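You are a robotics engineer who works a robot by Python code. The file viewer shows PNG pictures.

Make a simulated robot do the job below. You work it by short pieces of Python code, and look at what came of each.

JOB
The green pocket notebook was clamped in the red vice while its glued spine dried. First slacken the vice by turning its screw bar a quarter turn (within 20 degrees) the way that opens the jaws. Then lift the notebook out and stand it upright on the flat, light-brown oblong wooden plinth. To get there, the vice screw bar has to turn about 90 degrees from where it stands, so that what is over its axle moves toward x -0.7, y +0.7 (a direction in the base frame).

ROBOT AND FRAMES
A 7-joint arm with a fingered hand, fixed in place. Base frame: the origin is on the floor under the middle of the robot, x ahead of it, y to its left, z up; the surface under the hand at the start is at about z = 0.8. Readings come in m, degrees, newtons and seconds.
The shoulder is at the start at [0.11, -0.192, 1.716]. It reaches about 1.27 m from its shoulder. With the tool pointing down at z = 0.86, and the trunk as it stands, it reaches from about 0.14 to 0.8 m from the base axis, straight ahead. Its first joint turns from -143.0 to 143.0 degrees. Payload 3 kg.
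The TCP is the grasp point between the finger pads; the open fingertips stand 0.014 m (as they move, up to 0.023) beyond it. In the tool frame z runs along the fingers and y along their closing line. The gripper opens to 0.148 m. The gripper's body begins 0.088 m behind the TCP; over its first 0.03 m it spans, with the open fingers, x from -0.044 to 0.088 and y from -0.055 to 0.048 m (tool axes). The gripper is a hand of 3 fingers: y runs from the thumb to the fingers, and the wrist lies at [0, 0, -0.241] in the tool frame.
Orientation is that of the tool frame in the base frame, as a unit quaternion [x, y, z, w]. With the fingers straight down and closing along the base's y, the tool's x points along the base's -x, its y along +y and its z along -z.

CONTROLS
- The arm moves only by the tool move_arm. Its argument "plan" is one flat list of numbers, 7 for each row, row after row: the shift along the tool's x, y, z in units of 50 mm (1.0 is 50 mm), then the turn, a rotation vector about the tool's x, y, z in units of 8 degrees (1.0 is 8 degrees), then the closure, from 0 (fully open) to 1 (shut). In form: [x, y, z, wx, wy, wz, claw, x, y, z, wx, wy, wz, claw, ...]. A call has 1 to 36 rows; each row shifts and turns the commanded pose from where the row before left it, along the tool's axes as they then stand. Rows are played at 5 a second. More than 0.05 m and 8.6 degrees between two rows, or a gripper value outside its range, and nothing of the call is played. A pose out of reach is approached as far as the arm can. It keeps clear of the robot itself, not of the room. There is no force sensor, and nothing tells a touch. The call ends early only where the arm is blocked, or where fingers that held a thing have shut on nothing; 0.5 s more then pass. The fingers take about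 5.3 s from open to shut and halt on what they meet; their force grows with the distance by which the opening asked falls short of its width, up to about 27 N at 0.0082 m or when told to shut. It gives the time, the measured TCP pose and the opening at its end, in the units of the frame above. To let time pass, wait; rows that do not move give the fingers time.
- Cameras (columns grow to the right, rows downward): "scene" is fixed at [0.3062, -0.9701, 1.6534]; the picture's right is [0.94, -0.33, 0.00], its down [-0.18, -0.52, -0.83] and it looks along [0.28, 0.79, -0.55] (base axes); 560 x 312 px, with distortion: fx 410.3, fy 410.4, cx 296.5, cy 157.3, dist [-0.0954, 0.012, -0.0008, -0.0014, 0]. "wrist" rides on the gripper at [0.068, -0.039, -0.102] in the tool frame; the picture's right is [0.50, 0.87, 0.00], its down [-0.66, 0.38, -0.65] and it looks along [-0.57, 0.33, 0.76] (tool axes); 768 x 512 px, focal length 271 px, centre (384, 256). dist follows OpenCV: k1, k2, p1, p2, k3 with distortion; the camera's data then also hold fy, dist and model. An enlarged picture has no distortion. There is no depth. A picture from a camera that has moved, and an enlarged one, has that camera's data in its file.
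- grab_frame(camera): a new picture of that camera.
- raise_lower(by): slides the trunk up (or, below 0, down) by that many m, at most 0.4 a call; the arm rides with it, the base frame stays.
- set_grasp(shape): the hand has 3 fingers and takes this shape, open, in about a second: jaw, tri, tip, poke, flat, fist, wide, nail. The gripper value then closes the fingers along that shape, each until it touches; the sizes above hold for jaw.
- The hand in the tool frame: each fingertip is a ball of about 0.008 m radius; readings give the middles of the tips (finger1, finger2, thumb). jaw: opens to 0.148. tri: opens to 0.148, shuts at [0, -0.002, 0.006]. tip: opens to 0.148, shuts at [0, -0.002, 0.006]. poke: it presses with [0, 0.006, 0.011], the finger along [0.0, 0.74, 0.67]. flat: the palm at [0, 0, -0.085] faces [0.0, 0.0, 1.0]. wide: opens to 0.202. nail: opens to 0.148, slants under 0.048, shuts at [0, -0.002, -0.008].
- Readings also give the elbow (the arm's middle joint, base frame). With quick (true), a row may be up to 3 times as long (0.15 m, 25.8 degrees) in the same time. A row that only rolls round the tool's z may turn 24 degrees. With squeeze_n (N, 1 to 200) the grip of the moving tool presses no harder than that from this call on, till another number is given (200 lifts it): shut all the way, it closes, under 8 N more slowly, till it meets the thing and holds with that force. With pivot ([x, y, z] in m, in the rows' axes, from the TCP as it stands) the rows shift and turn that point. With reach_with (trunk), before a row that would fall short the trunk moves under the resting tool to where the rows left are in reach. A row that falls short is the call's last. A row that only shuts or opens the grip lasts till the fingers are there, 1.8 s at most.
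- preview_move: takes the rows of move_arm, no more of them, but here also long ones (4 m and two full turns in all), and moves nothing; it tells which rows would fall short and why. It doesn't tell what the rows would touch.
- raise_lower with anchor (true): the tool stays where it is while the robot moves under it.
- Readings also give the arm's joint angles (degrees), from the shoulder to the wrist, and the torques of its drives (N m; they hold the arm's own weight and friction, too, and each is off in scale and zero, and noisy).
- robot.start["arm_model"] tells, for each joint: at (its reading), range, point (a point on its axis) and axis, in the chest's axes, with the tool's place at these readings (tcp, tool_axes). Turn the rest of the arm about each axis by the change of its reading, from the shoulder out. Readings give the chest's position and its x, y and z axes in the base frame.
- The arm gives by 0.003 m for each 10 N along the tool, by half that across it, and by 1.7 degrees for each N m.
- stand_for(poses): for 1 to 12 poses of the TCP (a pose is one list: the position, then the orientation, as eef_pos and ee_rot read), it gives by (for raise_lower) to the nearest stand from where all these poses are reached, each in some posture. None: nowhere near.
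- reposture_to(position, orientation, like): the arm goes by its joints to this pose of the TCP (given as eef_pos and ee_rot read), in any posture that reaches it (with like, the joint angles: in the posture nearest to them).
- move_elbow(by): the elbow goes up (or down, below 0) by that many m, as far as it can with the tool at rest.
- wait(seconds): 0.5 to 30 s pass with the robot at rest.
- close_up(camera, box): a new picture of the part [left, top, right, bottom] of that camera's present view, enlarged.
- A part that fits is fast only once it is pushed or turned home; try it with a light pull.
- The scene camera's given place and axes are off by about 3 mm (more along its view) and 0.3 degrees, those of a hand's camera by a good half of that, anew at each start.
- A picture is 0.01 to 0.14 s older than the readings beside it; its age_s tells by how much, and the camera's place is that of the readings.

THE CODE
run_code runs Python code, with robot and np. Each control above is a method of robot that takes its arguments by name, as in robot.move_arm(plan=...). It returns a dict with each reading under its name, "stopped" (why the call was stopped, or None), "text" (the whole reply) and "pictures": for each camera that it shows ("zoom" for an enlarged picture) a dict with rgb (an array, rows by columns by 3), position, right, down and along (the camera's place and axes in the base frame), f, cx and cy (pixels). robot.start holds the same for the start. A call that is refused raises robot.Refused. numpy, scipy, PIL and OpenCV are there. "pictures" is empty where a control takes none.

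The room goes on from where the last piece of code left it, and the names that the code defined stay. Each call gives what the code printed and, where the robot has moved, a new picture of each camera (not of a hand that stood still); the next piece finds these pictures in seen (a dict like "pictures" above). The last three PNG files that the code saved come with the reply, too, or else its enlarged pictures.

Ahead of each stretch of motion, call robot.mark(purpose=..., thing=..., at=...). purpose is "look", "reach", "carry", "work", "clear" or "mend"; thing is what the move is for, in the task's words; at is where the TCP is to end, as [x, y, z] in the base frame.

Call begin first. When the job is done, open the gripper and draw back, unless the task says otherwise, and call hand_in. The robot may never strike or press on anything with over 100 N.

Request:
begin()

```text
The code runs in /workdir/runs/start0.
t: 0.0
eef_pos: [0.6883, 0.3085, 1.0763]
ee_rot: [-0.001, 1.0, 0.0, -0.001]
finger_gap: 0.1482
shape: jaw
fingertips: [[0.0709, 0.0406, 0.0056], [-0.071, 0.0416, 0.0055], [-0.0003, -0.0819, 0.0055]]
joint angles: [-3.9, 29.3, -25.1, -3.4, -1.8, -25.0, -35.4]
joint torques: [-0.23, 12.2, 0.62, 3.06, -0.17, -0.22, -0.31]
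elbow: [0.5512, 0.115, 1.4794]
trunk travel left (down, up): [-0.834, 0.056]
chest position: [0.0039, 0.0004, 1.6319]
chest axes: [[1.0, -0.0002, -0.002], [0.0002, 1.0, 0.0001], [0.002, -0.0001, 1.0]]
at 0 s; pictures: scene, wrist
```

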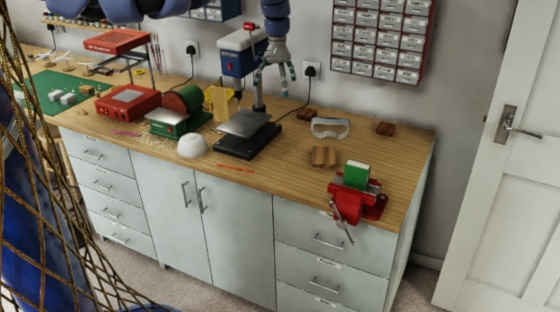

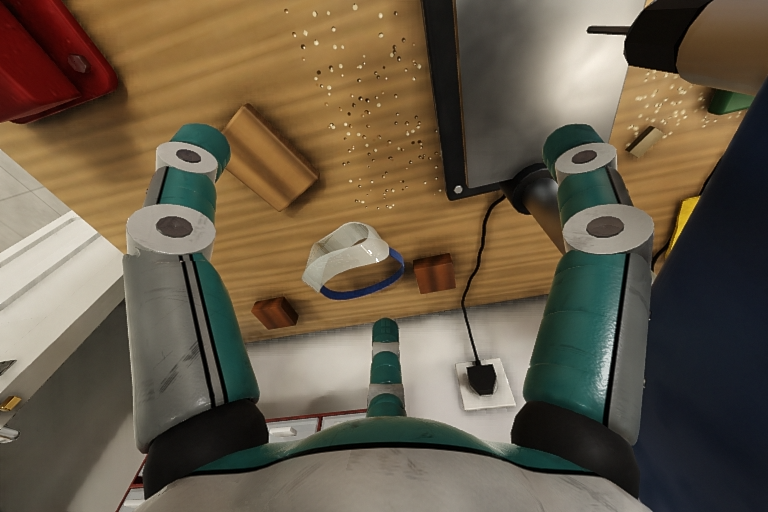

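```python
from PIL import Image
s=robot.start
print({k:v for k,v in s.items() if k not in('pictures','text')})
for c,p in s['pictures'].items():
    print(c,{k:v for k,v in p.items() if k!='rgb'})
z1=robot.close_up(camera='scene',box=[305,140,405,250])
print(z1['text']); 
z1=z1['pictures']['zoom']; print({k:v for k,v in z1.items() if k!='rgb'}, z1['rgb'].shape)
z2=robot.close_up(camera='scene',box=[240,90,440,230])['pictures']['zoom']
```

```text
{'stopped': None, 't': 0.0, 'eef_pos': [0.6883, 0.3085, 1.0763], 'ee_rot': [-0.001, 1.0, 0.0, -0.001], 'finger_gap': 0.1482, 'shape': 'jaw', 'fingertips': [[0.0709, 0.0406, 0.0056], [-0.071, 0.0416, 0.0055], [-0.0003, -0.0819, 0.0055]], 'joint angles': [-3.9, 29.3, -25.1, -3.4, -1.8, -25.0, -35.4], 'joint torques': [-0.23, 12.2, 0.62, 3.06, -0.17, -0.22, -0.31], 'elbow': [0.5512, 0.115, 1.4794], 'trunk travel left (down, up)': [-0.834, 0.056], 'chest position': [0.0039, 0.0004, 1.6319], 'chest axes': [[1.0, -0.0002, -0.002], [0.0002, 1.0, 0.0001], [0.002, -0.0001, 1.0]], 'arm_model': {'at': [-3.89, 29.28, -25.15, -3.43, -1.76, -24.97, -35.36], 'range': [[-141.0, 141.0], [-24.0, 37.0], [-36.0, 36.0], [-17.0, 37.0], [-164.0, 164.0], [-39.0, 39.0], [-172.0, 172.0]], 'point': [[0.1066, -0.1919, 0.0853], [0.2136, -0.1847, -0.1104], [0.3624, -0.1407, -0.1157], [0.5463, 0.1157, -0.1514], [0.5908, 0.1783, -0.172], [0.6837, 0.3086, -0.3127], [0.6839, 0.3086, -0.3727]], 'axis': [[0.002, -0.0001, -1.0], [0.2038, -2.9931, 0.0006], [-0.0709, -0.0052, -1.9987], [3.2418, -2.3407, -0.1088], [0.5597, 0.7872, -0.259], [2.4461, -1.7368, 0.0075], [0.0028, -0.0004, -1.0]], 'slides': [False, False, False, False, False, False, False], 'tcp': [0.6844, 0.3085, -0.5534], 'tool_axes': [[-1.0, 0.0003, -0.0028], [0.0003, 1.0, -0.0004], [0.0028, -0.0004, -1.0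]]}}
scene {'position': array([ 0.3062, -0.9701,  1.6534]), 'right': array([ 0.9425, -0.3342,  0.    ]), 'down': array([-0.1848, -0.5211, -0.8332]), 'along': array([ 0.2785,  0.7853, -0.5529]), 'f': 410.3, 'cx': 296.5, 'cy': 157.3, 'fy': 410.4, 'dist': array([-0.0954,  0.012 , -0.0008, -0.0014,  0.    ]), 'model': 'radial', 'age_s': 0.082}
wrist {'position': array([0.6211, 0.2699, 1.1768]), 'right': array([-4.998e-01,  8.662e-01,  7.000e-04]), 'down': array([0.6563, 0.3781, 0.653 ]), 'along': array([ 0.5653,  0.3268, -0.7573]), 'f': 270.9, 'cx': 384.0, 'cy': 256.0, 'age_s': 0.044}
2.80 times; it has an f, cx and cy of its own
{'position': array([ 0.3062, -0.9701,  1.6534]), 'right': array([ 0.9425, -0.3342,  0.    ]), 'down': array([-0.1848, -0.5211, -0.8332]), 'along': array([ 0.2785,  0.7853, -0.5529]), 'f': 1149.0, 'cx': 114.0, 'cy': 48.7, 'age_s': 0.082} (312, 560, 3)
at 0 s; pictures: 002_zoom.png, 003_zoom.png
```

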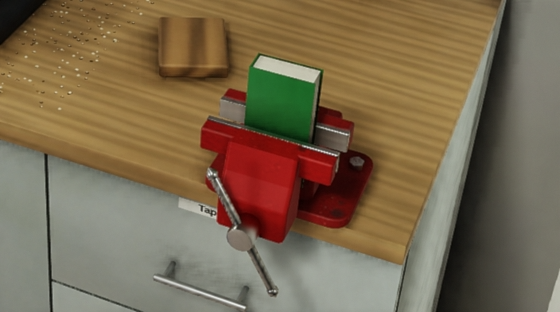

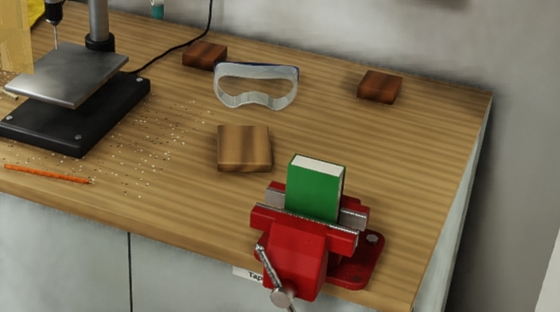

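```python
import cv2
from scipy.spatial.transform import Rotation as R
def ray(p,u,v):
    if 'dist' in p and p['dist'] is not None:
        K=np.array([[p['f'],0,p['cx']],[0,p.get('fy',p['f']),p['cy']],[0,0,1]])
        x,y=cv2.undistortPoints(np.array([[[u,v]]],float),K,np.array(p['dist']))[0,0]
    else:
        x,y=(u-p['cx'])/p['f'],(v-p['cy'])/p['f']
    d=np.array(p['along'])+x*np.array(p['right'])+y*np.array(p['down'])
    return np.array(p['position']),d/np.linalg.norm(d)
def atz(p,u,v,z):
    o,d=ray(p,u,v); return o+d*(z-o[2])/d[2]
def proj(p,X):
    X=np.atleast_2d(X)-np.array(p['position'])
    x=X@np.array(p['right']);y=X@np.array(p['down']);z=X@np.array(p['along'])
    x=x/z;y=y/z
    if 'dist' in p and p['dist'] is not None:
        k1,k2,p1,p2,k3=p['dist'];r2=x*x+y*y;k=1+k1*r2+k2*r2**2+k3*r2**3
        x,y=x*k+2*p1*x*y+p2*(r2+2*x*x),y*k+p1*(r2+2*y*y)+2*p2*x*y
    return np.c_[p['cx']+p['f']*x,p['cy']+p.get('fy',p['f'])*y]
def tri(obs):
    A=np.zeros((3,3));b=np.zeros(3);rs=[ray(*o) for o in obs]
    for o,d in rs:
        M=np.eye(3)-np.outer(d,d);A+=M;b+=M@o
    X=np.linalg.solve(A,b)
    return X,[float(np.linalg.norm(np.cross(X-o,d))) for o,d in rs]
def save(p,name,k=2):
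    im=Image.fromarray(p['rgb']); im=im.resize((im.width*k,im.height*k),Image.BICUBIC); im.save(name)
def zoom(cam,box): return robot.close_up(camera=cam,box=box)['pictures']['zoom']
np.set_printoptions(precision=4,suppress=True)
zb=zoom('scene',[300,194,393,246]); save(zb,'a.png')
zn=zoom('scene',[310,155,403,207]); save(zn,'b.png')
zp=zoom('scene',[280,120,373,172]); save(zp,'c.png')
```

```text
at 0 s; pictures: a.png, b.png, c.png
```

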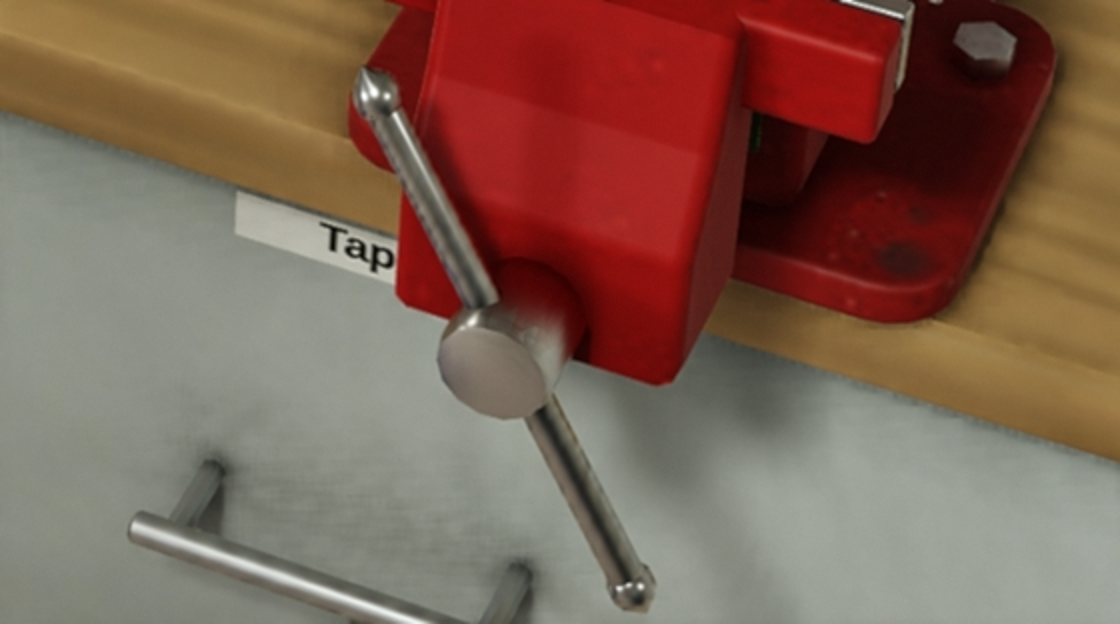

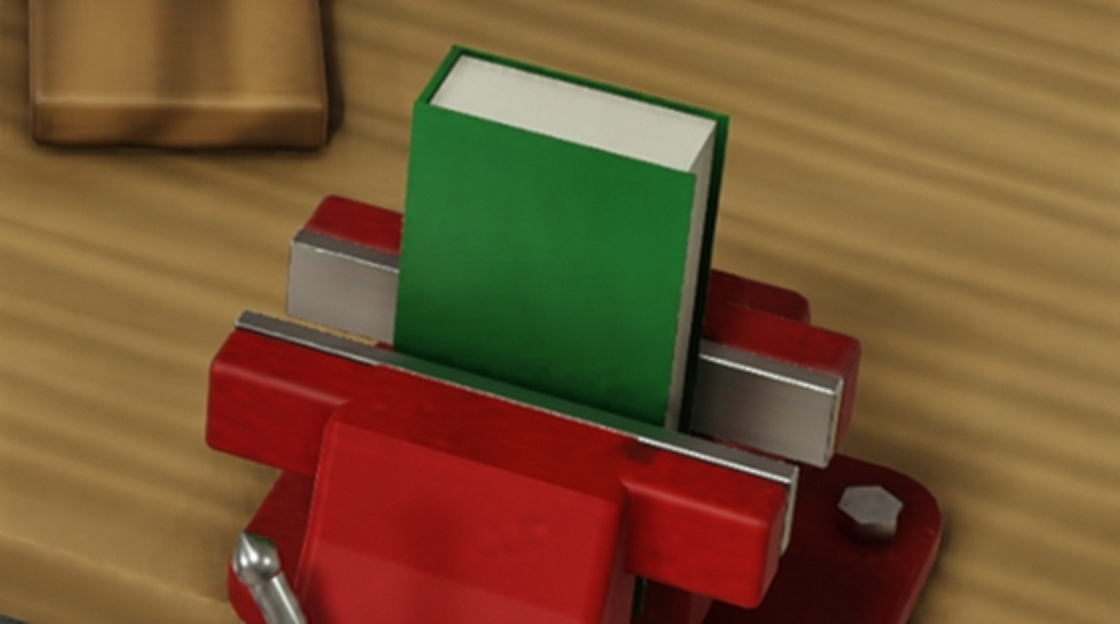

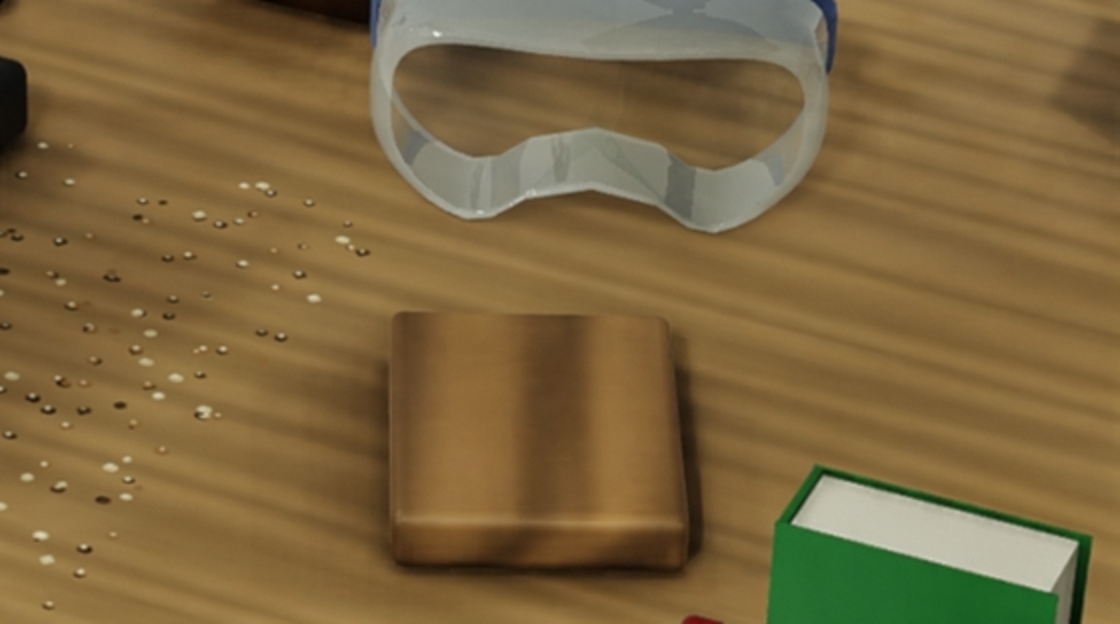

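```python
wp=zoom('wrist',[190,90,370,225]); save(wp,'a.png',1)
wv=zoom('wrist',[0,0,195,130]); save(wv,'b.png',1)
print(wp['rgb'].shape)
zz=zoom('scene',[230,130,450,312]); save(zz,'c.png',2)
```

```text
(512, 768, 3)
at 0 s; pictures: a.png, b.png, c.png
```

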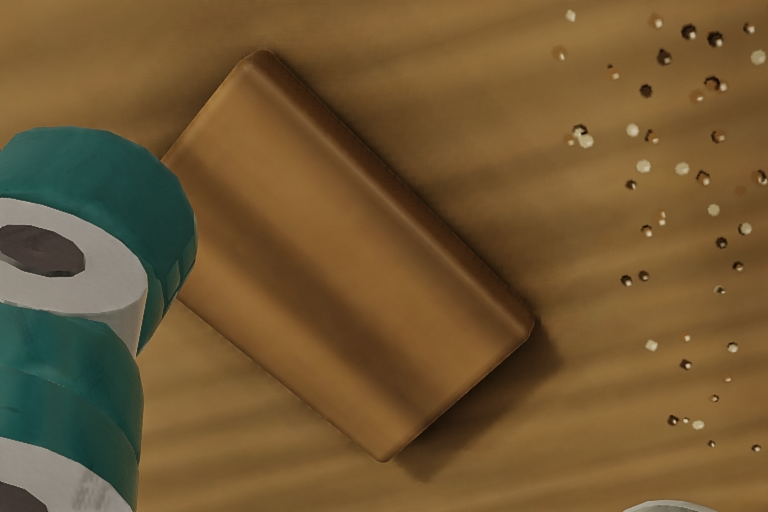

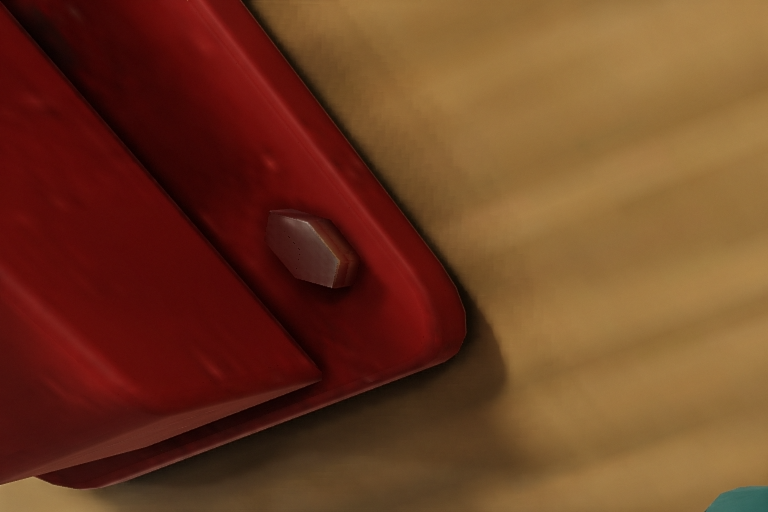

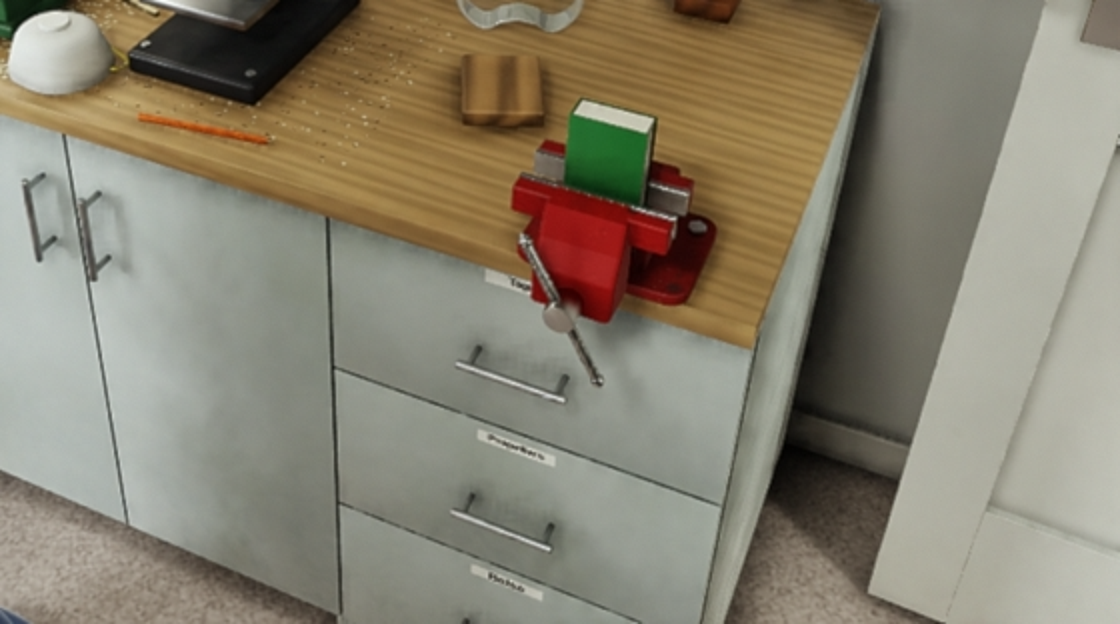

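```python
for a,b in [((669,317),(386,464)),((393,312),(529,338)),((392,520),(251,52))]:
    print(tri([(zp,a[0]/2,a[1]/2),(wp,*b)]))
for z in (0.8,0.81,0.82,0.83):
    print(z,[atz(zp,u/2,v/2,z) for u,v in[(392,520),(688,523),(669,317),(393,312)]])
print('bottom',[atz(zp,u/2,v/2,0.8) for u,v in[(392,564),(686,569)]])
# crumbs
ws=robot.start['pictures']['wrist']
print('edge',[atz(zz,u/2,v/2,0.8) for u,v in[(0,88),(330,191),(757,326),(880,8)]])
for z in (0.95,0.98,1.0,1.02):
    P=[atz(zn,u/2,v/2,z) for u,v in[(415,101),(695,176),(729,116),(454,45)]]
    print(z,P,np.linalg.norm(P[0]-P[1]),np.linalg.norm(P[2]-P[1]), np.degrees(np.arctan2(*(P[1]-P[0])[[1,0]])),np.degrees(np.arctan2(*(P[2]-P[1])[[1,0]])))
```

```text
(array([0.8962, 0.2425, 0.8136]), [0.001086763036468096, 0.0010867630364681442])
(array([0.8133, 0.2734, 0.8153]), [0.0003043852873054796, 0.00030438528730537253])
(array([0.7686, 0.1632, 0.8147]), [0.0015450399936200964, 0.0015450399936200489])
0.8 [array([0.7785, 0.1838, 0.8   ]), array([0.8637, 0.1518, 0.8   ]), array([0.9071, 0.2632, 0.8   ]), array([0.8229, 0.2964, 0.8   ])]
0.81 [array([0.7729, 0.1703, 0.81  ]), array([0.8572, 0.1387, 0.81  ]), array([0.9001, 0.2487, 0.81  ]), array([0.8169, 0.2815, 0.81  ])]
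0.82 [array([0.7674, 0.1568, 0.82  ]), array([0.8507, 0.1256, 0.82  ]), array([0.8931, 0.2343, 0.82  ]), array([0.8108, 0.2667, 0.82  ])]
0.83 [array([0.7619, 0.1433, 0.83  ]), array([0.8441, 0.1124, 0.83  ]), array([0.886 , 0.2198, 0.83  ]), array([0.8048, 0.2518, 0.83  ])]
bottom [array([0.7698, 0.1618, 0.8   ]), array([0.853 , 0.1295, 0.8   ])]
edge [array([0.3026, 0.4044, 0.8   ]), array([0.6  , 0.097, 0.8  ]), array([ 0.9039, -0.2203,  0.8   ]), array([1.3518, 0.2241, 0.8   ])]
0.95 [array([ 0.7872, -0.0522,  0.95  ]), array([ 0.8389, -0.1056,  0.95  ]), array([ 0.8594, -0.085 ,  0.95  ]), array([ 0.8077, -0.0323,  0.95  ])] 0.07425346630349841 0.02910898286460222 -45.93721177083331 45.124986174450775
0.98 [array([ 0.7667, -0.0914,  0.98  ]), array([ 0.8161, -0.1425,  0.98  ]), array([ 0.8358, -0.1227,  0.98  ]), array([ 0.7863, -0.0723,  0.98  ])] 0.07108655702129058 0.027867485159259447 -45.9372117708333 45.124986174450775
1.0 [array([ 0.753 , -0.1175,  1.    ]), array([ 0.801 , -0.1671,  1.    ]), array([ 0.8201, -0.1479,  1.    ]), array([ 0.7721, -0.0989,  1.    ])] 0.06897528416648535 0.02703982002236432 -45.9372117708333 45.12498617445066
1.02 [array([ 0.7394, -0.1436,  1.02  ]), array([ 0.7859, -0.1916,  1.02  ]), array([ 0.8044, -0.1731,  1.02  ]), array([ 0.7578, -0.1256,  1.02  ])] 0.06686401131168006 0.026212154885469272 -45.937211770833365 45.12498617445038
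at 0 s; pictures: none, as the robot has not moved
```

```python
a=np.radians(43.95); N=np.array([np.cos(a),np.sin(a),0]); T=np.array([-np.sin(a),np.cos(a),0]); Z=np.array([0,0,1.])
B=np.c_[N,T,Z]
def loc(X): return np.array(X)@B
def wor(X): return B@np.array(X,float)
for z in (0.81,0.815,0.82,0.825,0.83):
    print(z,loc(atz(zb,985/2,40/2,z)),loc(atz(wv,303,249,z)))
print('base R',[loc(atz(zb,u/2,v/2,0.8)) for u,v in[(960,290),(1040,110),(740,283),(860,318)]])
print('base L',[loc(atz(wv,u,v,0.8)) for u,v in[(243,0),(455,285)]])
def att(p,u,v,t):
    o,d=ray(p,u,v); return loc(o+d*(t-o@T)/(d@T))
def atn(p,u,v,n):
    o,d=ray(p,u,v); return loc(o+d*(n-o@N)/(d@N))
for t in (-0.615,-0.62,-0.625,-0.63):
    print(t,'hubface',att(zb,492/2,372/2,t),'barmid',att(zb,512/2,355/2,t),'book',att(zn,573/2,109/2,t))
```

```text
0.81 [ 0.5995 -0.6997  0.81  ] [ 0.5857 -0.5747  0.81  ]
0.815 [ 0.5932 -0.7009  0.815 ] [ 0.5863 -0.5701  0.815 ]
0.82 [ 0.587  -0.7022  0.82  ] [ 0.587  -0.5655  0.82  ]
0.825 [ 0.5807 -0.7034  0.825 ] [ 0.5877 -0.5609  0.825 ]
0.83 [ 0.5745 -0.7047  0.83  ] [ 0.5883 -0.5563  0.83  ]
base R [array([ 0.509, -0.721,  0.8  ]), array([ 0.5893, -0.7193,  0.8   ]), array([ 0.486 , -0.6688,  0.8   ]), array([ 0.4871, -0.701 ,  0.8   ])]
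base L [array([ 0.5392, -0.5487,  0.8   ]), array([ 0.602 , -0.5489,  0.8   ])]
-0.615 hubface [ 0.4506 -0.615   0.7758] barmid [ 0.4663 -0.615   0.7687] book [ 0.5664 -0.615   0.935 ]
-0.62 hubface [ 0.4353 -0.62    0.7906] barmid [ 0.4508 -0.62    0.7837] book [ 0.5491 -0.62    0.9471]
-0.625 hubface [ 0.4201 -0.625   0.8054] barmid [ 0.4352 -0.625   0.7986] book [ 0.5319 -0.625   0.9593]
-0.63 hubface [ 0.4048 -0.63    0.8203] barmid [ 0.4197 -0.63    0.8136] book [ 0.5147 -0.63    0.9714]
at 0 s; pictures: none, as the robot has not moved
```

```python
t0=-0.634
print('hubface',att(zb,492/2,372/2,t0))
for n in (0.395,0.405,0.415):
    A=atn(zb,376/2,95/2,n);C=atn(zb,632/2,587/2,n); print(n,A,C,(A+C)/2,np.linalg.norm(A-C),np.degrees(np.arctan2((A-C)[1],(A-C)[2])))
print('hub',atn(zb,438/2,358/2,.392),atn(zb,547/2,386/2,.392))
print('rod w',atn(zb,412/2,200/2,.405),atn(zb,441/2,186/2,.405))
print('hub root',att(zb,528/2,305/2,t0))
for n in (0.42,0.425):
  print('front face',[atn(zb,u/2,v/2,n) for u,v in[(398,303),(672,385),(690,265),(405,190)]])
bk=att(zn,573/2,109/2,t0);print(bk)
P=[loc(atz(zn,u/2,v/2,bk[2])) for u,v in[(415,101),(695,176),(729,116),(454,45)]];print(P)
print('book at jaw',atn(zn,393/2,349/2,P[0][0]),atn(zn,665/2,428/2,P[0][0]))
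print('jaw',atn(zn,243/2,311/2,P[0][0]),atn(zn,797/2,467/2,P[0][0]))
print('rear jaw',atn(zn,292/2,241/2,P[2][0]),atn(zn,838/2,388/2,P[2][0]),atn(zn,826/2,466/2,P[2][0]))
print('green low',atn(zb,752/2,150/2,P[0][0]), att(zb,752/2,150/2,P[1][1]))
print('handle',[atn(zb,u/2,v/2,0.515) for u,v in[(215,468),(520,572)]])
```

```text
hubface [ 0.3926 -0.634   0.8321]
0.395 [ 0.395  -0.5985  0.9052] [ 0.395  -0.6741  0.7744] [ 0.395  -0.6363  0.8398] 0.15104924867915026 30.04381237734341
0.405 [ 0.405  -0.5948  0.8964] [ 0.405  -0.6713  0.7641] [ 0.405  -0.6331  0.8302] 0.1528308438835666 30.04381237734338
0.415 [ 0.415  -0.5911  0.8875] [ 0.415  -0.6686  0.7537] [ 0.415  -0.6298  0.8206] 0.154612439087983 30.043812377343386
hub [ 0.392  -0.62    0.8314] [ 0.392  -0.6485  0.834 ]
rod w [ 0.405  -0.6059  0.8671] [ 0.405  -0.6131  0.8744]
hub root [ 0.4168 -0.634   0.8345]
front face [array([ 0.42  , -0.5986,  0.8182]), array([ 0.42  , -0.6718,  0.8206]), array([ 0.42  , -0.673 ,  0.8607]), array([ 0.42  , -0.5985,  0.8558])]
front face [array([ 0.425 , -0.5969,  0.8134]), array([ 0.425 , -0.6705,  0.8159]), array([ 0.425 , -0.6717,  0.8561]), array([ 0.425 , -0.5967,  0.8513])]
[ 0.5009 -0.634   0.9811]
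[array([ 0.487 , -0.5984,  0.9811]), array([ 0.4872, -0.6694,  0.9811]), array([ 0.515 , -0.6688,  0.9811]), array([ 0.5143, -0.5983,  0.9811])]
book at jaw [ 0.487  -0.5978  0.9051] [ 0.487  -0.6694  0.9051]
jaw [ 0.487  -0.557   0.9034] [ 0.487  -0.7031  0.9048]
rear jaw [ 0.515  -0.5589  0.9079] [ 0.515  -0.7043  0.9102] [ 0.515  -0.7041  0.8855]
green low [ 0.487  -0.6676  0.8441] [ 0.4801 -0.6694  0.85  ]
handle [array([ 0.515 , -0.5109,  0.6403]), array([ 0.515 , -0.6072,  0.6409])]
at 0 s; pictures: none, as the robot has not moved
```

```python
from scipy.spatial.transform import Slerp
def Rbar(th,tilt=0):
    th=np.radians(th); x=T*np.sin(th)+Z*np.cos(th); z=N; y=np.cross(z,x)
    return R.from_rotvec(T*np.radians(tilt))*R.from_matrix(np.c_[x,y,z])
def rows(p0,R0,poses):
    out=[];p=np.array(p0,float);Rr=R0
    for q,Q,c in poses:
        d=Rr.inv().apply(np.array(q)-p)/0.05; w=np.degrees((Rr.inv()*Q).as_rotvec())/8
        out+= [*map(float,d),*map(float,w),float(c)]; p=np.array(q,float);Rr=Q
    return out
def pose(r): return np.array(r['eef_pos']),R.from_quat(r['ee_rot'])
def show(r):
    p,Q=pose(r); print('t',r['t'],'stopped',r['stopped'],'pos',p,'loc',loc(p)); print('axes(loc) rows x,y,z',(B.T@Q.as_matrix()).T.round(3).tolist())
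    for k in('finger_gap','fingertips','joint angles','joint torques','elbow','chest position'): print(k,r[k])
last=robot.start
p0,R0=pose(last)
print(np.degrees((R0.inv()*Rbar(136,90)).magnitude()))
hub=np.array([0.404,-0.634,0.831])
for th in (30,210):
    ps=[(wor(hub-[0.07,0,0]),Rbar(th),0.4),(wor(hub-[0.006,0,0]),Rbar(th),0.4),(wor(hub-[0.006,0,0]),Rbar(th+90),0.4),(wor(hub-[0.07,0,0]),Rbar(th+90),0.4),
        (wor([0.5,-0.634,1.05]),Rbar(th+60,90),0.4),(wor([0.5,-0.634,0.96]),Rbar(th+60,90),0.4),(wor([0.5,-0.634,1.08]),Rbar(th+60,90),0.4),([0.8336,0.2028,0.92],Rbar(th+125,90),0.4)]
    print(th,robot.preview_move(plan=rows(p0,R0,ps))['text'])
    print(robot.stand_for(poses=[[*map(float,p),*map(float,Q.as_quat())] for p,Q,c in ps])['text'])
    print(Rbar(th+125,90).as_matrix()[:,0])
```

```text
0.2005531431152357
30 would fall short: row 1, 2, 3, 4, 8 (row 1: the arm can't take that pose from this posture; short by 0.023 m and 5.0 degrees; the last pose is in reach with the trunk moved by -0.2 m; with reach_with the robot looks for a place from which the rows are in reach)
fingertips at the last pose, as now bent (base frame): [[0.752, 0.218, 0.914], [0.887, 0.264, 0.914], [0.859, 0.125, 0.914]]
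by: None
[-0.9458 -0.3247 -0.    ]
210 would fall short: row 1, 2, 3, 4, 5, 8 (row 1: joint 1 at its end (1 is at the shoulder); short by 0.013 m and 2.0 degrees; the last pose is in reach with the trunk moved by -0.2 m; with reach_with the robot looks for a place from which the rows are in reach)
fingertips at the last pose, as now bent (base frame): [[0.913, 0.186, 0.914], [0.779, 0.141, 0.914], [0.806, 0.28, 0.914]]
by: None
[0.9458 0.3247 0.    ]
at 0 s; pictures: scene, wrist
```

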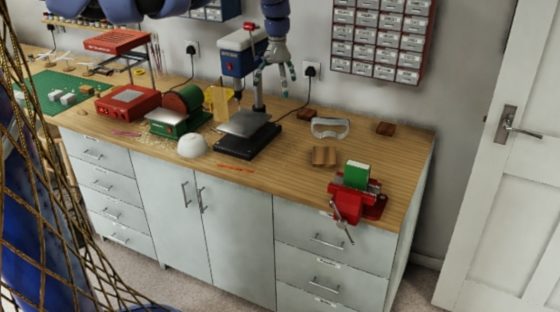

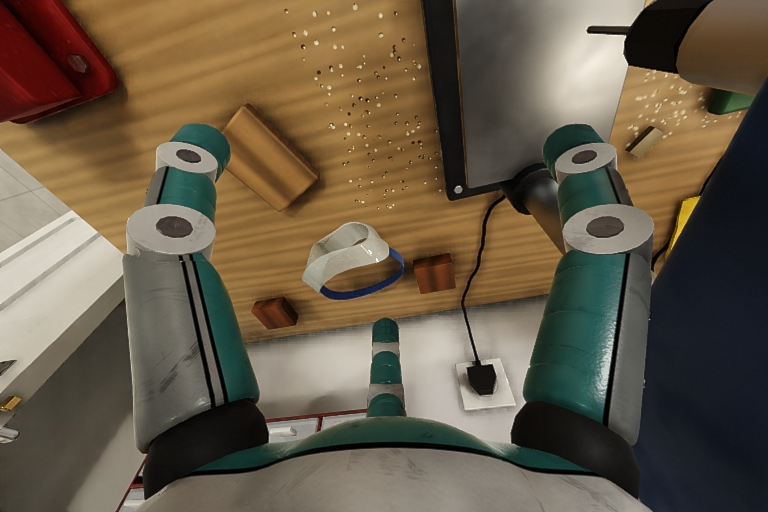

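```python
am=robot.start['arm_model']
from scipy.optimize import least_squares
C0=np.array(robot.start['chest position']); CA=np.array(robot.start['chest axes']).T
def fk(q,dz=0,pts=False):
    Rm=np.eye(3);t=np.zeros(3);P=[]
    for i in range(7):
        pt=np.array(am['point'][i]); P.append(Rm@pt+t)
        Ri=R.from_rotvec(np.array(am['axis'][i])*np.radians(q[i]-am['at'][i])).as_matrix()
        t=t+Rm@(pt-Ri@pt);Rm=Rm@Ri
    p=CA@(Rm@np.array(am['tcp'])+t)+C0+[0,0,dz]; Q=R.from_matrix(CA@Rm@np.array(am['tool_axes']).T)
    return (p,Q,[CA@x+C0+[0,0,dz] for x in P]) if pts else (p,Q)
rg=np.array(am['range'])
def ik(p,Q,dz,q0):
    def f(q):
        a,b=fk(q,dz); return np.r_[(a-p)*10,(b*Q.inv()).as_rotvec(),1e-3*(q-rg.mean(1))/(rg[:,1]-rg[:,0])]
    s=least_squares(f,np.clip(q0,rg[:,0]+.01,rg[:,1]-.01),bounds=(rg[:,0],rg[:,1])); return s.x,np.linalg.norm(s.fun[:3])/10,np.degrees(np.linalg.norm(s.fun[3:6]))
print(fk(am['at'])[0])
def sf(ps): return robot.stand_for(poses=[[*map(float,x[0]),*map(float,x[1].as_quat())] for x in ps])['text']
for th in (30,210):
    ps=[(wor(hub-[0.07,0,0]),Rbar(th),0.4),(wor(hub-[0.006,0,0]),Rbar(th),0.4),(wor(hub-[0.006,0,0]),Rbar(th+90),0.4),(wor(hub-[0.07,0,0]),Rbar(th+90),0.4),
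        (wor([0.5,-0.634,1.05]),Rbar(th+60,90),0.4),(wor([0.5,-0.634,0.96]),Rbar(th+60,90),0.4),([0.8336,0.2028,0.92],Rbar(th+125,90),0.4)]
    print(th,[sf([x]) for x in ps])
    for dz in (-0.1,-0.2,-0.3):
        q=np.array(am['at'])
        for x in ps:
            q,e,ea=ik(np.array(x[0]),x[1],dz,q); print(' ',dz,q.round(0),round(e,4),round(ea,1))
```

```text
[0.6873 0.3088 1.0772]
30 ['by: -0.2', 'by: -0.3', 'by: -0.3', 'by: -0.2', 'by: 0.0', 'by: -0.1', 'by: -0.5']
  -0.1 [ 99.   6. -18.  -3.  41. -24. -88.] 0.0 0.0
  -0.1 [ 70.   3. -14.  10.  57. -29. -67.] 0.0 0.0
  -0.1 [  40.    5.   -2.   11.   91.  -27. -152.] 0.0 0.0
  -0.1 [  43.    4.    0.   12.   91.  -29. -149.] 0.0 0.0
  -0.1 [-49.  19.  34.  11.  34. -39. -42.] 0.0 0.0
  -0.1 [-34.  16.  25.  15.  34. -39. -33.] 0.0 0.0
  -0.1 [-21.  24.  -4.   4.  -2. -29. -81.] 0.0008 1.1
  -0.2 [115.   6. -25.  -9.  34. -19. -87.] 0.0 0.0
  -0.2 [111.   4. -25.  -6.  30. -19. -82.] 0.0 0.0
  -0.2 [ 114.    2.  -25.   -5.   23.  -19. -169.] 0.0 0.0
  -0.2 [ 123.    3.  -25.   -7.   19.  -19. -169.] 0.0 0.0
  -0.2 [ 105.  -12.  -36.   -9.   40.   25. -172.] 0.0191 37.7
  -0.2 [  99.   -7.  -36.   -8.   48.   22. -172.] 0.0177 33.9
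  -0.2 [  -2.   33.  -14.  -17.   96.   -0. -172.] 0.0071 29.9
  -0.3 [128.   5. -31. -12.  23. -15. -75.] 0.0 0.0
  -0.3 [123.   2. -30. -10.  18. -15. -71.] 0.0 0.0
  -0.3 [ 129.    0.  -29.  -10.    6.  -15. -155.] 0.0 0.0
  -0.3 [ 137.    1.  -30.  -11.    4.  -16. -153.] 0.0 0.0
  -0.3 [ 108.  -17.  -36.   -9.   33.   27. -172.] 0.021 42.6
  -0.3 [ 106.  -12.  -36.   -9.   39.   25. -172.] 0.0193 38.2
  -0.3 [  86.  -24.  -36.    7.  -74.   -4. -172.] 0.0195 59.2
210 ['by: -0.2', 'by: -0.3', 'by: -0.3', 'by: -0.2', 'by: 0.0', 'by: -0.1', 'by: -0.5']
  -0.1 [  27.   17.   -3.  -12.  -66.   28. -117.] 0.0 0.0
  -0.1 [-21.  11.  15.  -1. -37.  26. -80.] 0.0 0.0
  -0.1 [  -0.    6.    6.   11.  -60.   19. -151.] 0.0 0.0
  -0.1 [   3.    5.    7.   12.  -59.   20. -150.] 0.0 0.0
  -0.1 [ -23.   18.   14.   12. -164.   34.  -40.] 0.0 0.0
  -0.1 [ -23.   16.   13.   10. -163.   30.  -41.] 0.0 0.0
  -0.1 [ -40.   24.    9.   -6. -164.   15.  -97.] 0.0036 8.4
  -0.2 [  61.   20.  -23.  -17.  -61.   24. -130.] 0.0 0.0
  -0.2 [   2.   21.    7.  -15.  -58.   31. -114.] 0.0 0.0
  -0.2 [ -61.   -1.   29.    6.   14.   18. -159.] 0.0 0.0
  -0.2 [ -12.    1.   17.   18.  -43.   14. -137.] 0.0 0.0
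  -0.2 [ -25.   21.   16.   12. -164.   38.  -42.] 0.0 0.0
  -0.2 [ -22.   18.   14.   12. -164.   35.  -40.] 0.0 0.0
  -0.2 [ -47.   24.   14.   -2. -164.   22.  -96.] 0.0028 7.9
  -0.3 [ 141.   -0.  -36.  -17.  -54.   -6. -172.] 0.0108 19.9
  -0.3 [ 141.   -3.  -32.  -17.  -71.   -6. -169.] 0.0052 16.3
  -0.3 [ 123.    2.  -35.  -17. -146.    6. -172.] 0.0028 3.8
  -0.3 [ 124.    5.  -36.  -17. -141.   10. -172.] 0.0062 8.4
  -0.3 [ 120.   -5.  -36.  -17. -164.    0. -133.] 0.057 99.2
  -0.3 [ 116.   -3.  -36.  -17. -164.   -3. -133.] 0.0544 87.3
  -0.3 [  82.  -10.  -36.  -14. -164.  -21. -172.] 0.0326 74.5
at 0 s; pictures: scene, wrist
```

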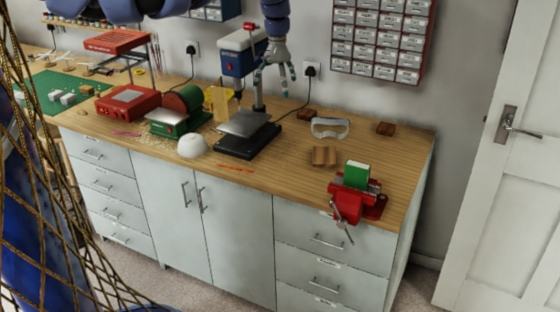

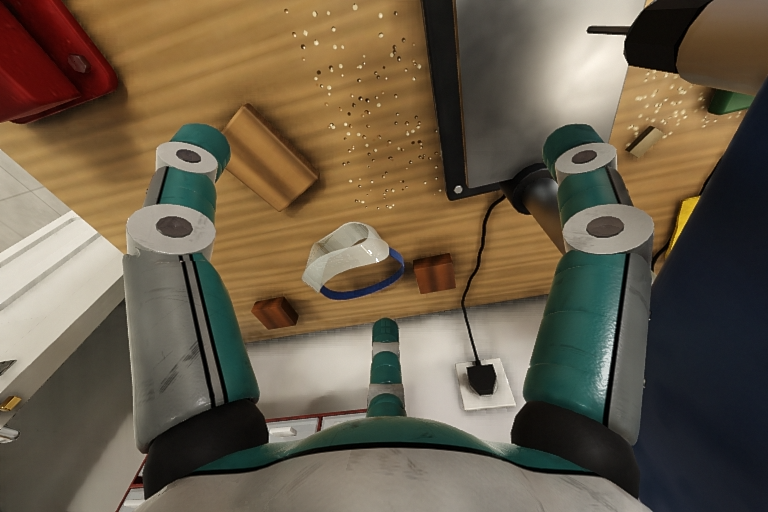

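```python
def chain(th,dz,rot=65):
    o=np.array([0,0,-dz])
    ps=[(wor([0.40,-0.50,1.0]),Rbar((136+th)/2,45),0.4),(wor(hub-[0.07,0,0]),Rbar(th),0.4),(wor(hub-[0.0,0,0]),Rbar(th),0.4),(wor(hub-[0.0,0,0]),Rbar(th+100),0.4),(wor(hub-[0.05,0,0]),Rbar(th+90),0.4),
        (wor([0.4,-0.634,1.0]),Rbar(th+70,50),0.4),(wor([0.5,-0.634,1.03]),Rbar(th+60,90),0.4),(wor([0.5,-0.634,0.95]),Rbar(th+60,90),0.4),(wor([0.5,-0.634,1.04]),Rbar(th+60,90),0.4),(np.array([0.8336,0.2028,0.98]),Rbar(th+60+rot,90),0.4),(np.array([0.8336,0.2028,0.89]),Rbar(th+60+rot,90),0.4)]
    return [(p+o,Q,c) for p,Q,c in ps]
for th in (30,210):
    for dz in (-0.1,-0.15,-0.2,-0.25,-0.3):
        print(th,dz,robot.preview_move(plan=rows(p0,R0,chain(th,dz)))['text'].split('\n')[0])
print(robot.preview_move(plan=rows(p0,R0,chain(30,-0.2))).keys())
```

```text
30 -0.1 would fall short: row 11 (row 11: the arm can't take that pose from this posture; short by 0.078 m and 0.0 degrees; the last pose is in reach with the trunk moved by -0.1 m; with reach_with the robot looks for a place from which the rows are in reach)
30 -0.15 would fall short: row 7, 9, 10, 11 (row 7: joint 3, 6 at its end (1 is at the shoulder); short by 0.014 m and 6.0 degrees; the last pose is in reach with the trunk moved by -0.05 m; with reach_with the robot looks for a place from which the rows are in reach)
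30 -0.2 would fall short: row 1, 7, 8, 9, 10 (row 1: joint 3, 4 at its end (1 is at the shoulder); short by 0.03 m and 5.0 degrees; another posture of the arm reaches the last pose; with reach_with the robot looks for a place from which the rows are in reach)
30 -0.25 would fall short: row 1, 2, 7, 8, 9, 10 (row 1: joint 3, 4 at its end (1 is at the shoulder); short by 0.057 m and 10.0 degrees; another posture of the arm reaches the last pose; with reach_with the robot looks for a place from which the rows are in reach)
30 -0.3 would fall short: row 1, 2, 7, 8, 9, 10, 11 (row 1: joint 3, 4 at its end (1 is at the shoulder); short by 0.068 m and 11.0 degrees; another posture of the arm reaches the last pose; with reach_with the robot looks for a place from which the rows are in reach)
210 -0.1 would fall short: row 2, 3, 4, 5, 6, 7, 8, 9, 10, 11 (row 2: joint 7 at its end (1 is at the shoulder); short by 0.101 m and 26.0 degrees; the last pose is in reach with the trunk moved by -0.1 m; with reach_with the robot looks for a place from which the rows are in reach)
210 -0.15 would fall short: row 2, 3, 4, 5, 6, 7, 8, 9, 10, 11 (row 2: joint 7 at its end (1 is at the shoulder); short by 0.087 m and 22.0 degrees; the last pose is in reach with the trunk moved by -0.05 m; with reach_with the robot looks for a place from which the rows are in reach)
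210 -0.2 would fall short: row 1, 2, 3, 4, 5, 6, 7, 8, 9, 10, 11 (row 1: joint 3, 4 at its end (1 is at the shoulder); short by 0.069 m and 9.0 degrees; another posture of the arm reaches the last pose; with reach_with the robot looks for a place from which the rows are in reach)
210 -0.25 would fall short: row 1, 2, 3, 4, 5, 6, 7, 8, 9, 10, 11 (row 1: joint 3, 4 at its end (1 is at the shoulder); short by 0.096 m and 13.0 degrees; another posture of the arm reaches the last pose; with reach_with the robot looks for a place from which the rows are in reach)
210 -0.3 would fall short: row 1, 2, 3, 4, 5, 6, 7, 8, 9, 10, 11 (row 1: joint 3, 4 at its end (1 is at the shoulder); short by 0.114 m and 15.0 degrees; another posture of the arm reaches the last pose; with reach_with the robot looks for a place from which the rows are in reach)
dict_keys(['stopped', 'text', 'would fall short', 'fingertips at the last pose, as now bent (base frame)', 'pictures'])
at 0 s; pictures: scene, wrist
```

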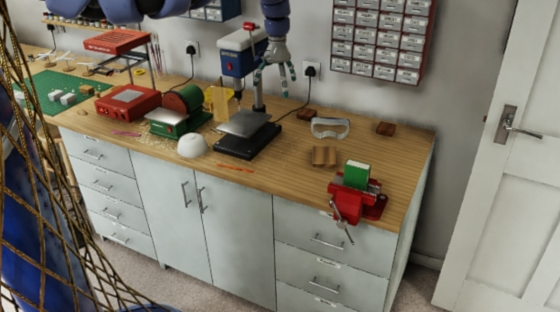

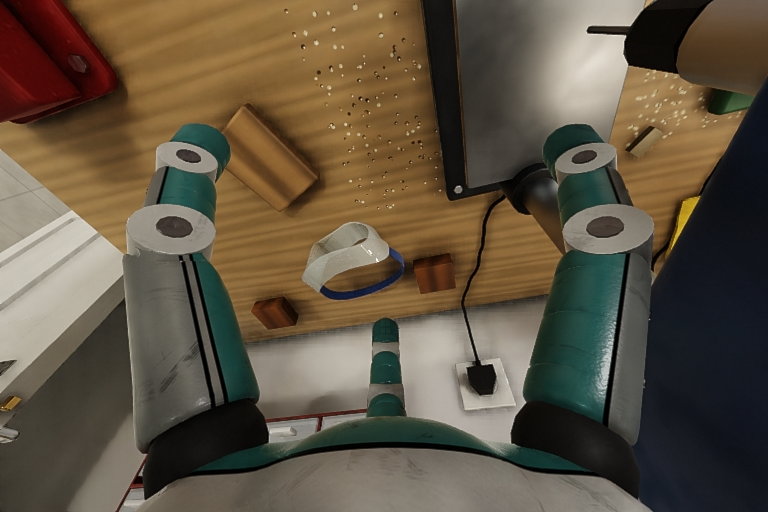

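```python
def wcam(p,Q):
    w=robot.start['pictures']['wrist']; M=Q*R0.inv()
    return dict(position=p+M.apply(w['position']-p0),right=M.apply(w['right']),down=M.apply(w['down']),along=M.apply(w['along']),f=w['f'],cx=w['cx'],cy=w['cy'])
key=[wor(x) for x in ([0.392,-0.634,0.831],[0.404,-0.596,0.897],[0.404,-0.672,0.765],[0.487,-0.598,0.981],[0.487,-0.669,0.981])]
for l,th,ti in [([0.40,-0.50,1.0],83,45),([0.38,-0.50,0.95],70,35),([0.38,-0.52,0.93],60,30),([0.37,-0.54,0.93],55,25)]:
    for dz in (0.1,0):
        c=wcam(wor(l)+[0,0,dz],Rbar(th,ti)); print(l,th,ti,dz,loc(c['position']),proj(c,key).round(0).tolist())
```

```text
[0.4, -0.5, 1.0] 83 45 0.1 [ 0.3078 -0.4283  1.1498] [[172.0, 172.0], [210.0, 175.0], [167.0, 169.0], [329.0, 218.0], [313.0, 263.0]]
[0.4, -0.5, 1.0] 83 45 0 [ 0.3078 -0.4283  1.0498] [[211.0, 230.0], [261.0, 244.0], [198.0, 217.0], [390.0, 284.0], [364.0, 325.0]]
[0.38, -0.5, 0.95] 70 35 0.1 [ 0.2903 -0.4234  1.0969] [[207.0, 239.0], [251.0, 235.0], [194.0, 235.0], [372.0, 240.0], [364.0, 286.0]]
[0.38, -0.5, 0.95] 70 35 0 [ 0.2903 -0.4234  0.9969] [[268.0, 287.0], [328.0, 290.0], [243.0, 274.0], [457.0, 290.0], [435.0, 333.0]]
[0.38, -0.52, 0.93] 60 30 0.1 [ 0.2933 -0.4423  1.0806] [[226.0, 263.0], [269.0, 249.0], [212.0, 262.0], [395.0, 231.0], [394.0, 281.0]]
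[0.38, -0.52, 0.93] 60 30 0 [ 0.2933 -0.4423  0.9806] [[297.0, 300.0], [362.0, 291.0], [268.0, 292.0], [500.0, 265.0], [480.0, 317.0]]
[0.37, -0.54, 0.93] 55 25 0.1 [ 0.2821 -0.4627  1.0789] [[225.0, 263.0], [268.0, 239.0], [211.0, 268.0], [394.0, 208.0], [398.0, 262.0]]
[0.37, -0.54, 0.93] 55 25 0 [ 0.2821 -0.4627  0.9789] [[303.0, 289.0], [369.0, 266.0], [272.0, 289.0], [506.0, 226.0], [491.0, 285.0]]
at 0 s; pictures: none, as the robot has not moved
```

```python
def ease(n):
    v=np.ones(n)
    if n>=6: v[[0,-1]]=0.4; v[[1,-2]]=0.8
    elif n>=3: v[[0,-1]]=0.6
    return np.cumsum(v)/v.sum()
def path(pa,Qa,ca,pb,Qb,cb,via=(),step=0.04,ang=7.5,n=None):
    P=[np.array(pa,float),*[np.array(v,float) for v in via],np.array(pb,float)]
    def bez(s):
        q=list(P)
        while len(q)>1: q=[q[i]*(1-s)+q[i+1]*s for i in range(len(q)-1)]
        return q[0]
    sl=Slerp([0,1],R.concatenate([Qa,Qb])); k=n or 1
    while True:
        S=np.clip(ease(k),0,1); out=[(bez(s),sl(s),ca+(cb-ca)*s) for s in S]
        r=np.array(rows(pa,Qa,out)).reshape(-1,7)
        if np.linalg.norm(r[:,:3],axis=1).max()*.05<=step and np.linalg.norm(r[:,3:6],axis=1).max()*8<=ang: return out
        k+=1
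L1=wor([0.345,-0.52,1.04]);Q1=Rbar(60,30)
ps=path(p0,R0,0,L1,Q1,0.2); print(len(ps))
pv=robot.preview_move(plan=rows(p0,R0,ps)); print(pv['text'],pv['would fall short'] if 'would fall short' in pv else None)
print(proj(wcam(L1-[0,0,.1],Q1),key).round(0))
if 'row' not in str(pv.get('would fall short')) or 'no row' in str(pv.get('would fall short')):
    robot.mark(purpose='reach',thing='vice screw bar',at=[float(x) for x in wor(hub)])
    r1=robot.move_arm(plan=rows(p0,R0,ps)); show(r1); last=r1
    w1=r1['pictures'].get('wrist') or robot.grab_frame(camera='wrist')['pictures']['wrist']
```

```text
15
every row is in reach
fingertips at the last pose, as now bent (base frame): [[0.608, -0.077, 1.098], [0.668, -0.19, 1.037], [0.557, -0.126, 0.975]] None
[[314. 273.]
 [375. 260.]
 [284. 270.]
 [497. 240.]
 [480. 291.]]
t 8.4 stopped None pos [ 0.6047 -0.1348  1.0403] loc [ 0.3418 -0.5167  1.0403]
axes(loc) rows x,y,z [[0.252, 0.865, 0.434], [0.432, -0.502, 0.75], [0.866, -0.002, -0.5]]
finger_gap 0.1159
fingertips [[0.0584, 0.0334, 0.0058], [-0.0575, 0.0326, 0.006], [-0.0004, -0.0672, 0.0058]]
joint angles [33.1, -6.3, -28.7, 34.0, 7.0, -38.5, -65.3]
joint torques [-1.13, 4.26, -3.26, 2.56, 2.61, -0.27, -0.19]
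elbow [0.2718, -0.0923, 1.1914]
chest position [0.0005, -0.0026, 1.6313]
at 8 s; pictures: scene, wrist
```

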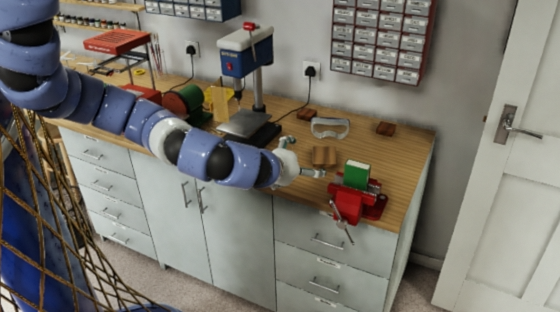

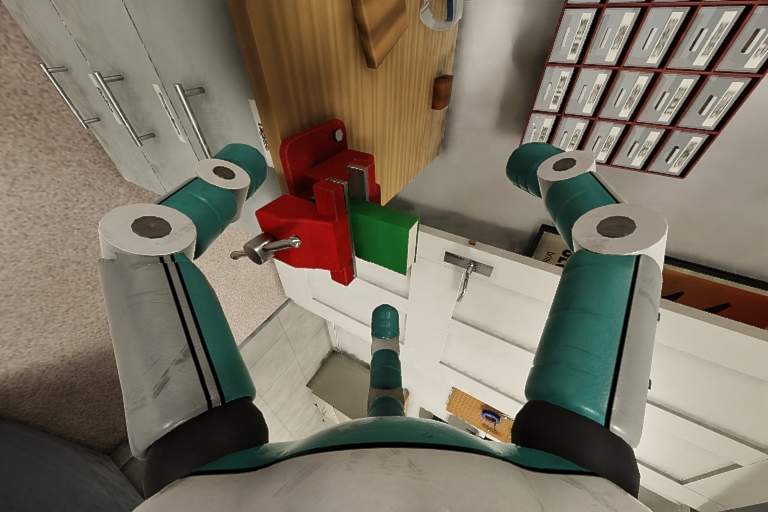

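```python
wa=zoom('wrist',[220,165,430,305]); save(wa,'a.png',1)
print(proj(wa,key).round(0))
r=robot.raise_lower(by=-0.1); show(r); last=r
wb=zoom('wrist',[270,170,520,336]); save(wb,'b.png',1)
print(proj(wb,key).round(0))
```

```text
[[115. 283.]
 [269. 224.]
 [ 54. 292.]
 [674. 172.]
 [665. 347.]]
t 10.2 stopped None pos [ 0.6063 -0.1343  0.9403] loc [ 0.3433 -0.5175  0.9403]
axes(loc) rows x,y,z [[0.252, 0.865, 0.434], [0.432, -0.502, 0.75], [0.866, -0.002, -0.5]]
finger_gap 0.1159
fingertips [[0.0584, 0.0334, 0.0058], [-0.0575, 0.0326, 0.006], [-0.0004, -0.0672, 0.0058]]
joint angles [32.9, -6.3, -28.7, 34.0, 7.1, -38.4, -65.2]
joint torques [-0.14, 3.77, -2.49, 2.76, 2.58, -0.24, -0.37]
elbow [0.2725, -0.0929, 1.0893]
chest position [0.0002, -0.0009, 1.5319]
[[142. 314.]
 [327. 273.]
 [ 50. 306.]
 [695. 213.]
 [642. 366.]]
at 10 s; pictures: scene, wrist, a.png, b.png
```

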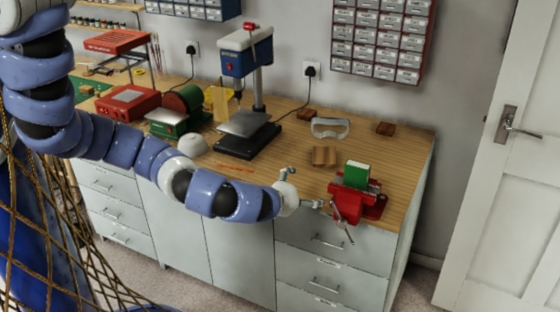

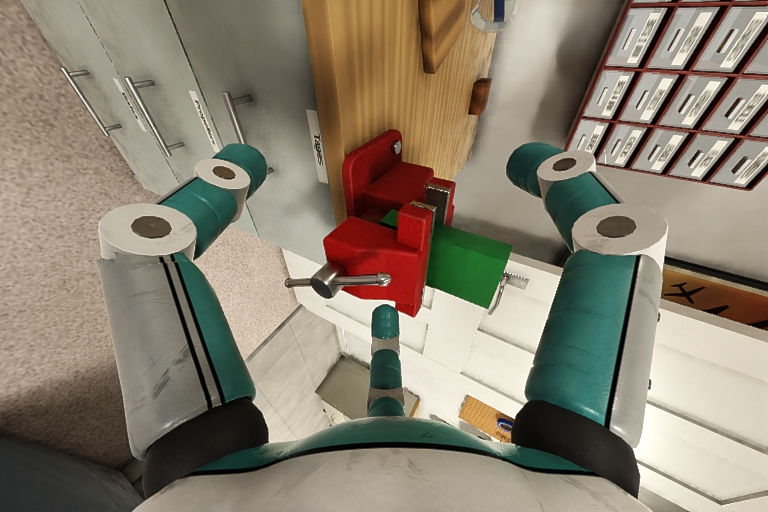

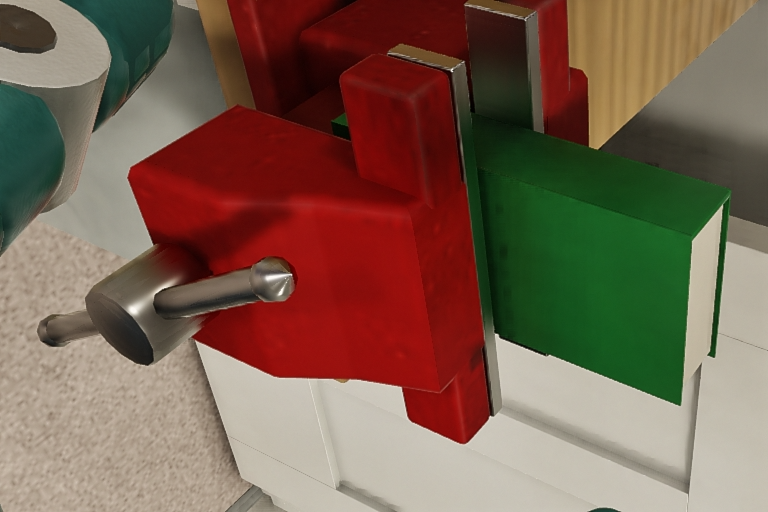

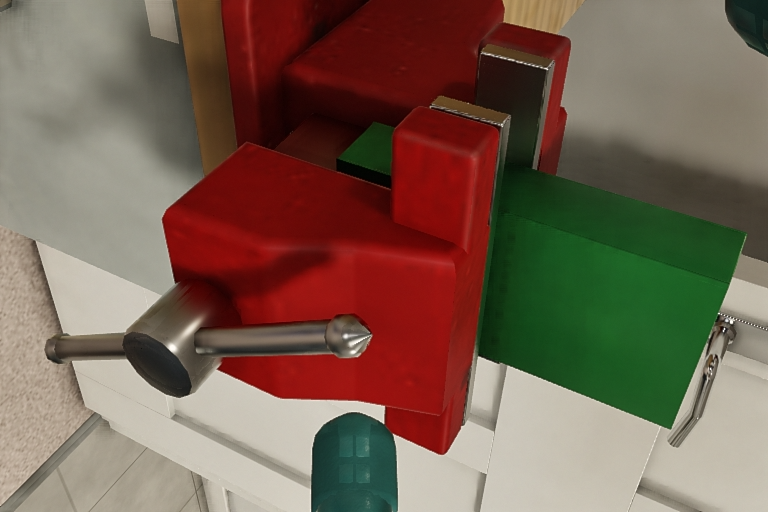

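```python
pts={'ballU':[(376,95),(273,280),(349,337)],'ballL':[(632,587),(53,330),(59,349)],'hubface':[(492,373),(119,329),(157,364)]}
res={}
for k,(a_,b_,c_) in pts.items():
    X,e=tri([(zb,a_[0]/2,a_[1]/2),(wa,*b_),(wb,*c_)]); X2,e2=tri([(wa,*b_),(wb,*c_)]); res[k]=loc(X); print(k,loc(X),np.round(e,4),loc(X2),np.round(e2,4))
pts={'FL':[(415,101),(692,237),(729,284)],'FR':[(695,176),(680,405),(670,429)],'BL':[(454,45),(731,189),(746,234)]}
for k,(a_,b_,c_) in pts.items():
    X,e=tri([(zn,a_[0]/2,a_[1]/2),(wa,*b_),(wb,*c_)]); X2,e2=tri([(wa,*b_),(wb,*c_)]); res[k]=loc(X); print(k,loc(X),np.round(e,4),loc(X2),np.round(e2,4))
d=res['ballU']-res['ballL'];print((res['ballU']+res['ballL'])/2,d,np.linalg.norm(d),np.degrees(np.arctan2(d[1],d[2])))
print('bottom',att(wb,337,159,res['FL'][1]),att(wb,375,123,res['FL'][1]),att(wa,332,121,res['FL'][1]))
print('body corner',loc(tri([(wa,130,172),(wb,164,213)])[0]), loc(tri([(wa,238,105),(wb,246,142)])[0]))
print(loc(wa['position']),loc(wb['position']))
```

```text
ballU [ 0.3891 -0.6006  0.9116] [0.0009 0.0007 0.001 ] [ 0.3874 -0.5981  0.9138] [0.0003 0.0003]
ballL [ 0.3906 -0.6756  0.7804] [0.0009 0.0009 0.0013] [ 0.3874 -0.6695  0.7872] [0.0004 0.0004]
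hubface [ 0.3796 -0.6385  0.8457] [0.001  0.0005 0.001 ] [ 0.3779 -0.6352  0.8492] [0.0001 0.0001]
FL [ 0.467  -0.6048  0.9966] [0.001  0.0006 0.0006] [ 0.4663 -0.6039  0.9971] [0.0003 0.0003]
FR [ 0.4678 -0.674   0.9962] [0.0011 0.0008 0.0008] [ 0.4667 -0.6723  0.9969] [0.0005 0.0005]
BL [ 0.4941 -0.6044  0.9964] [0.0012 0.0011 0.0008] [ 0.493  -0.6032  0.9971] [0.0007 0.0007]
[ 0.3899 -0.6381  0.846 ] [-0.0015  0.0749  0.1312] 0.15112458280891014 29.727421171022414
bottom [ 0.4664 -0.6048  0.8633] [ 0.4943 -0.6048  0.8635] [ 0.4685 -0.6048  0.8611]
body corner [ 0.4086 -0.6015  0.8332] [ 0.4543 -0.6     0.8332]
[ 0.2529 -0.4391  1.0896] [ 0.254  -0.4394  0.9906]
at 10 s; pictures: none, as the robot has not moved
```

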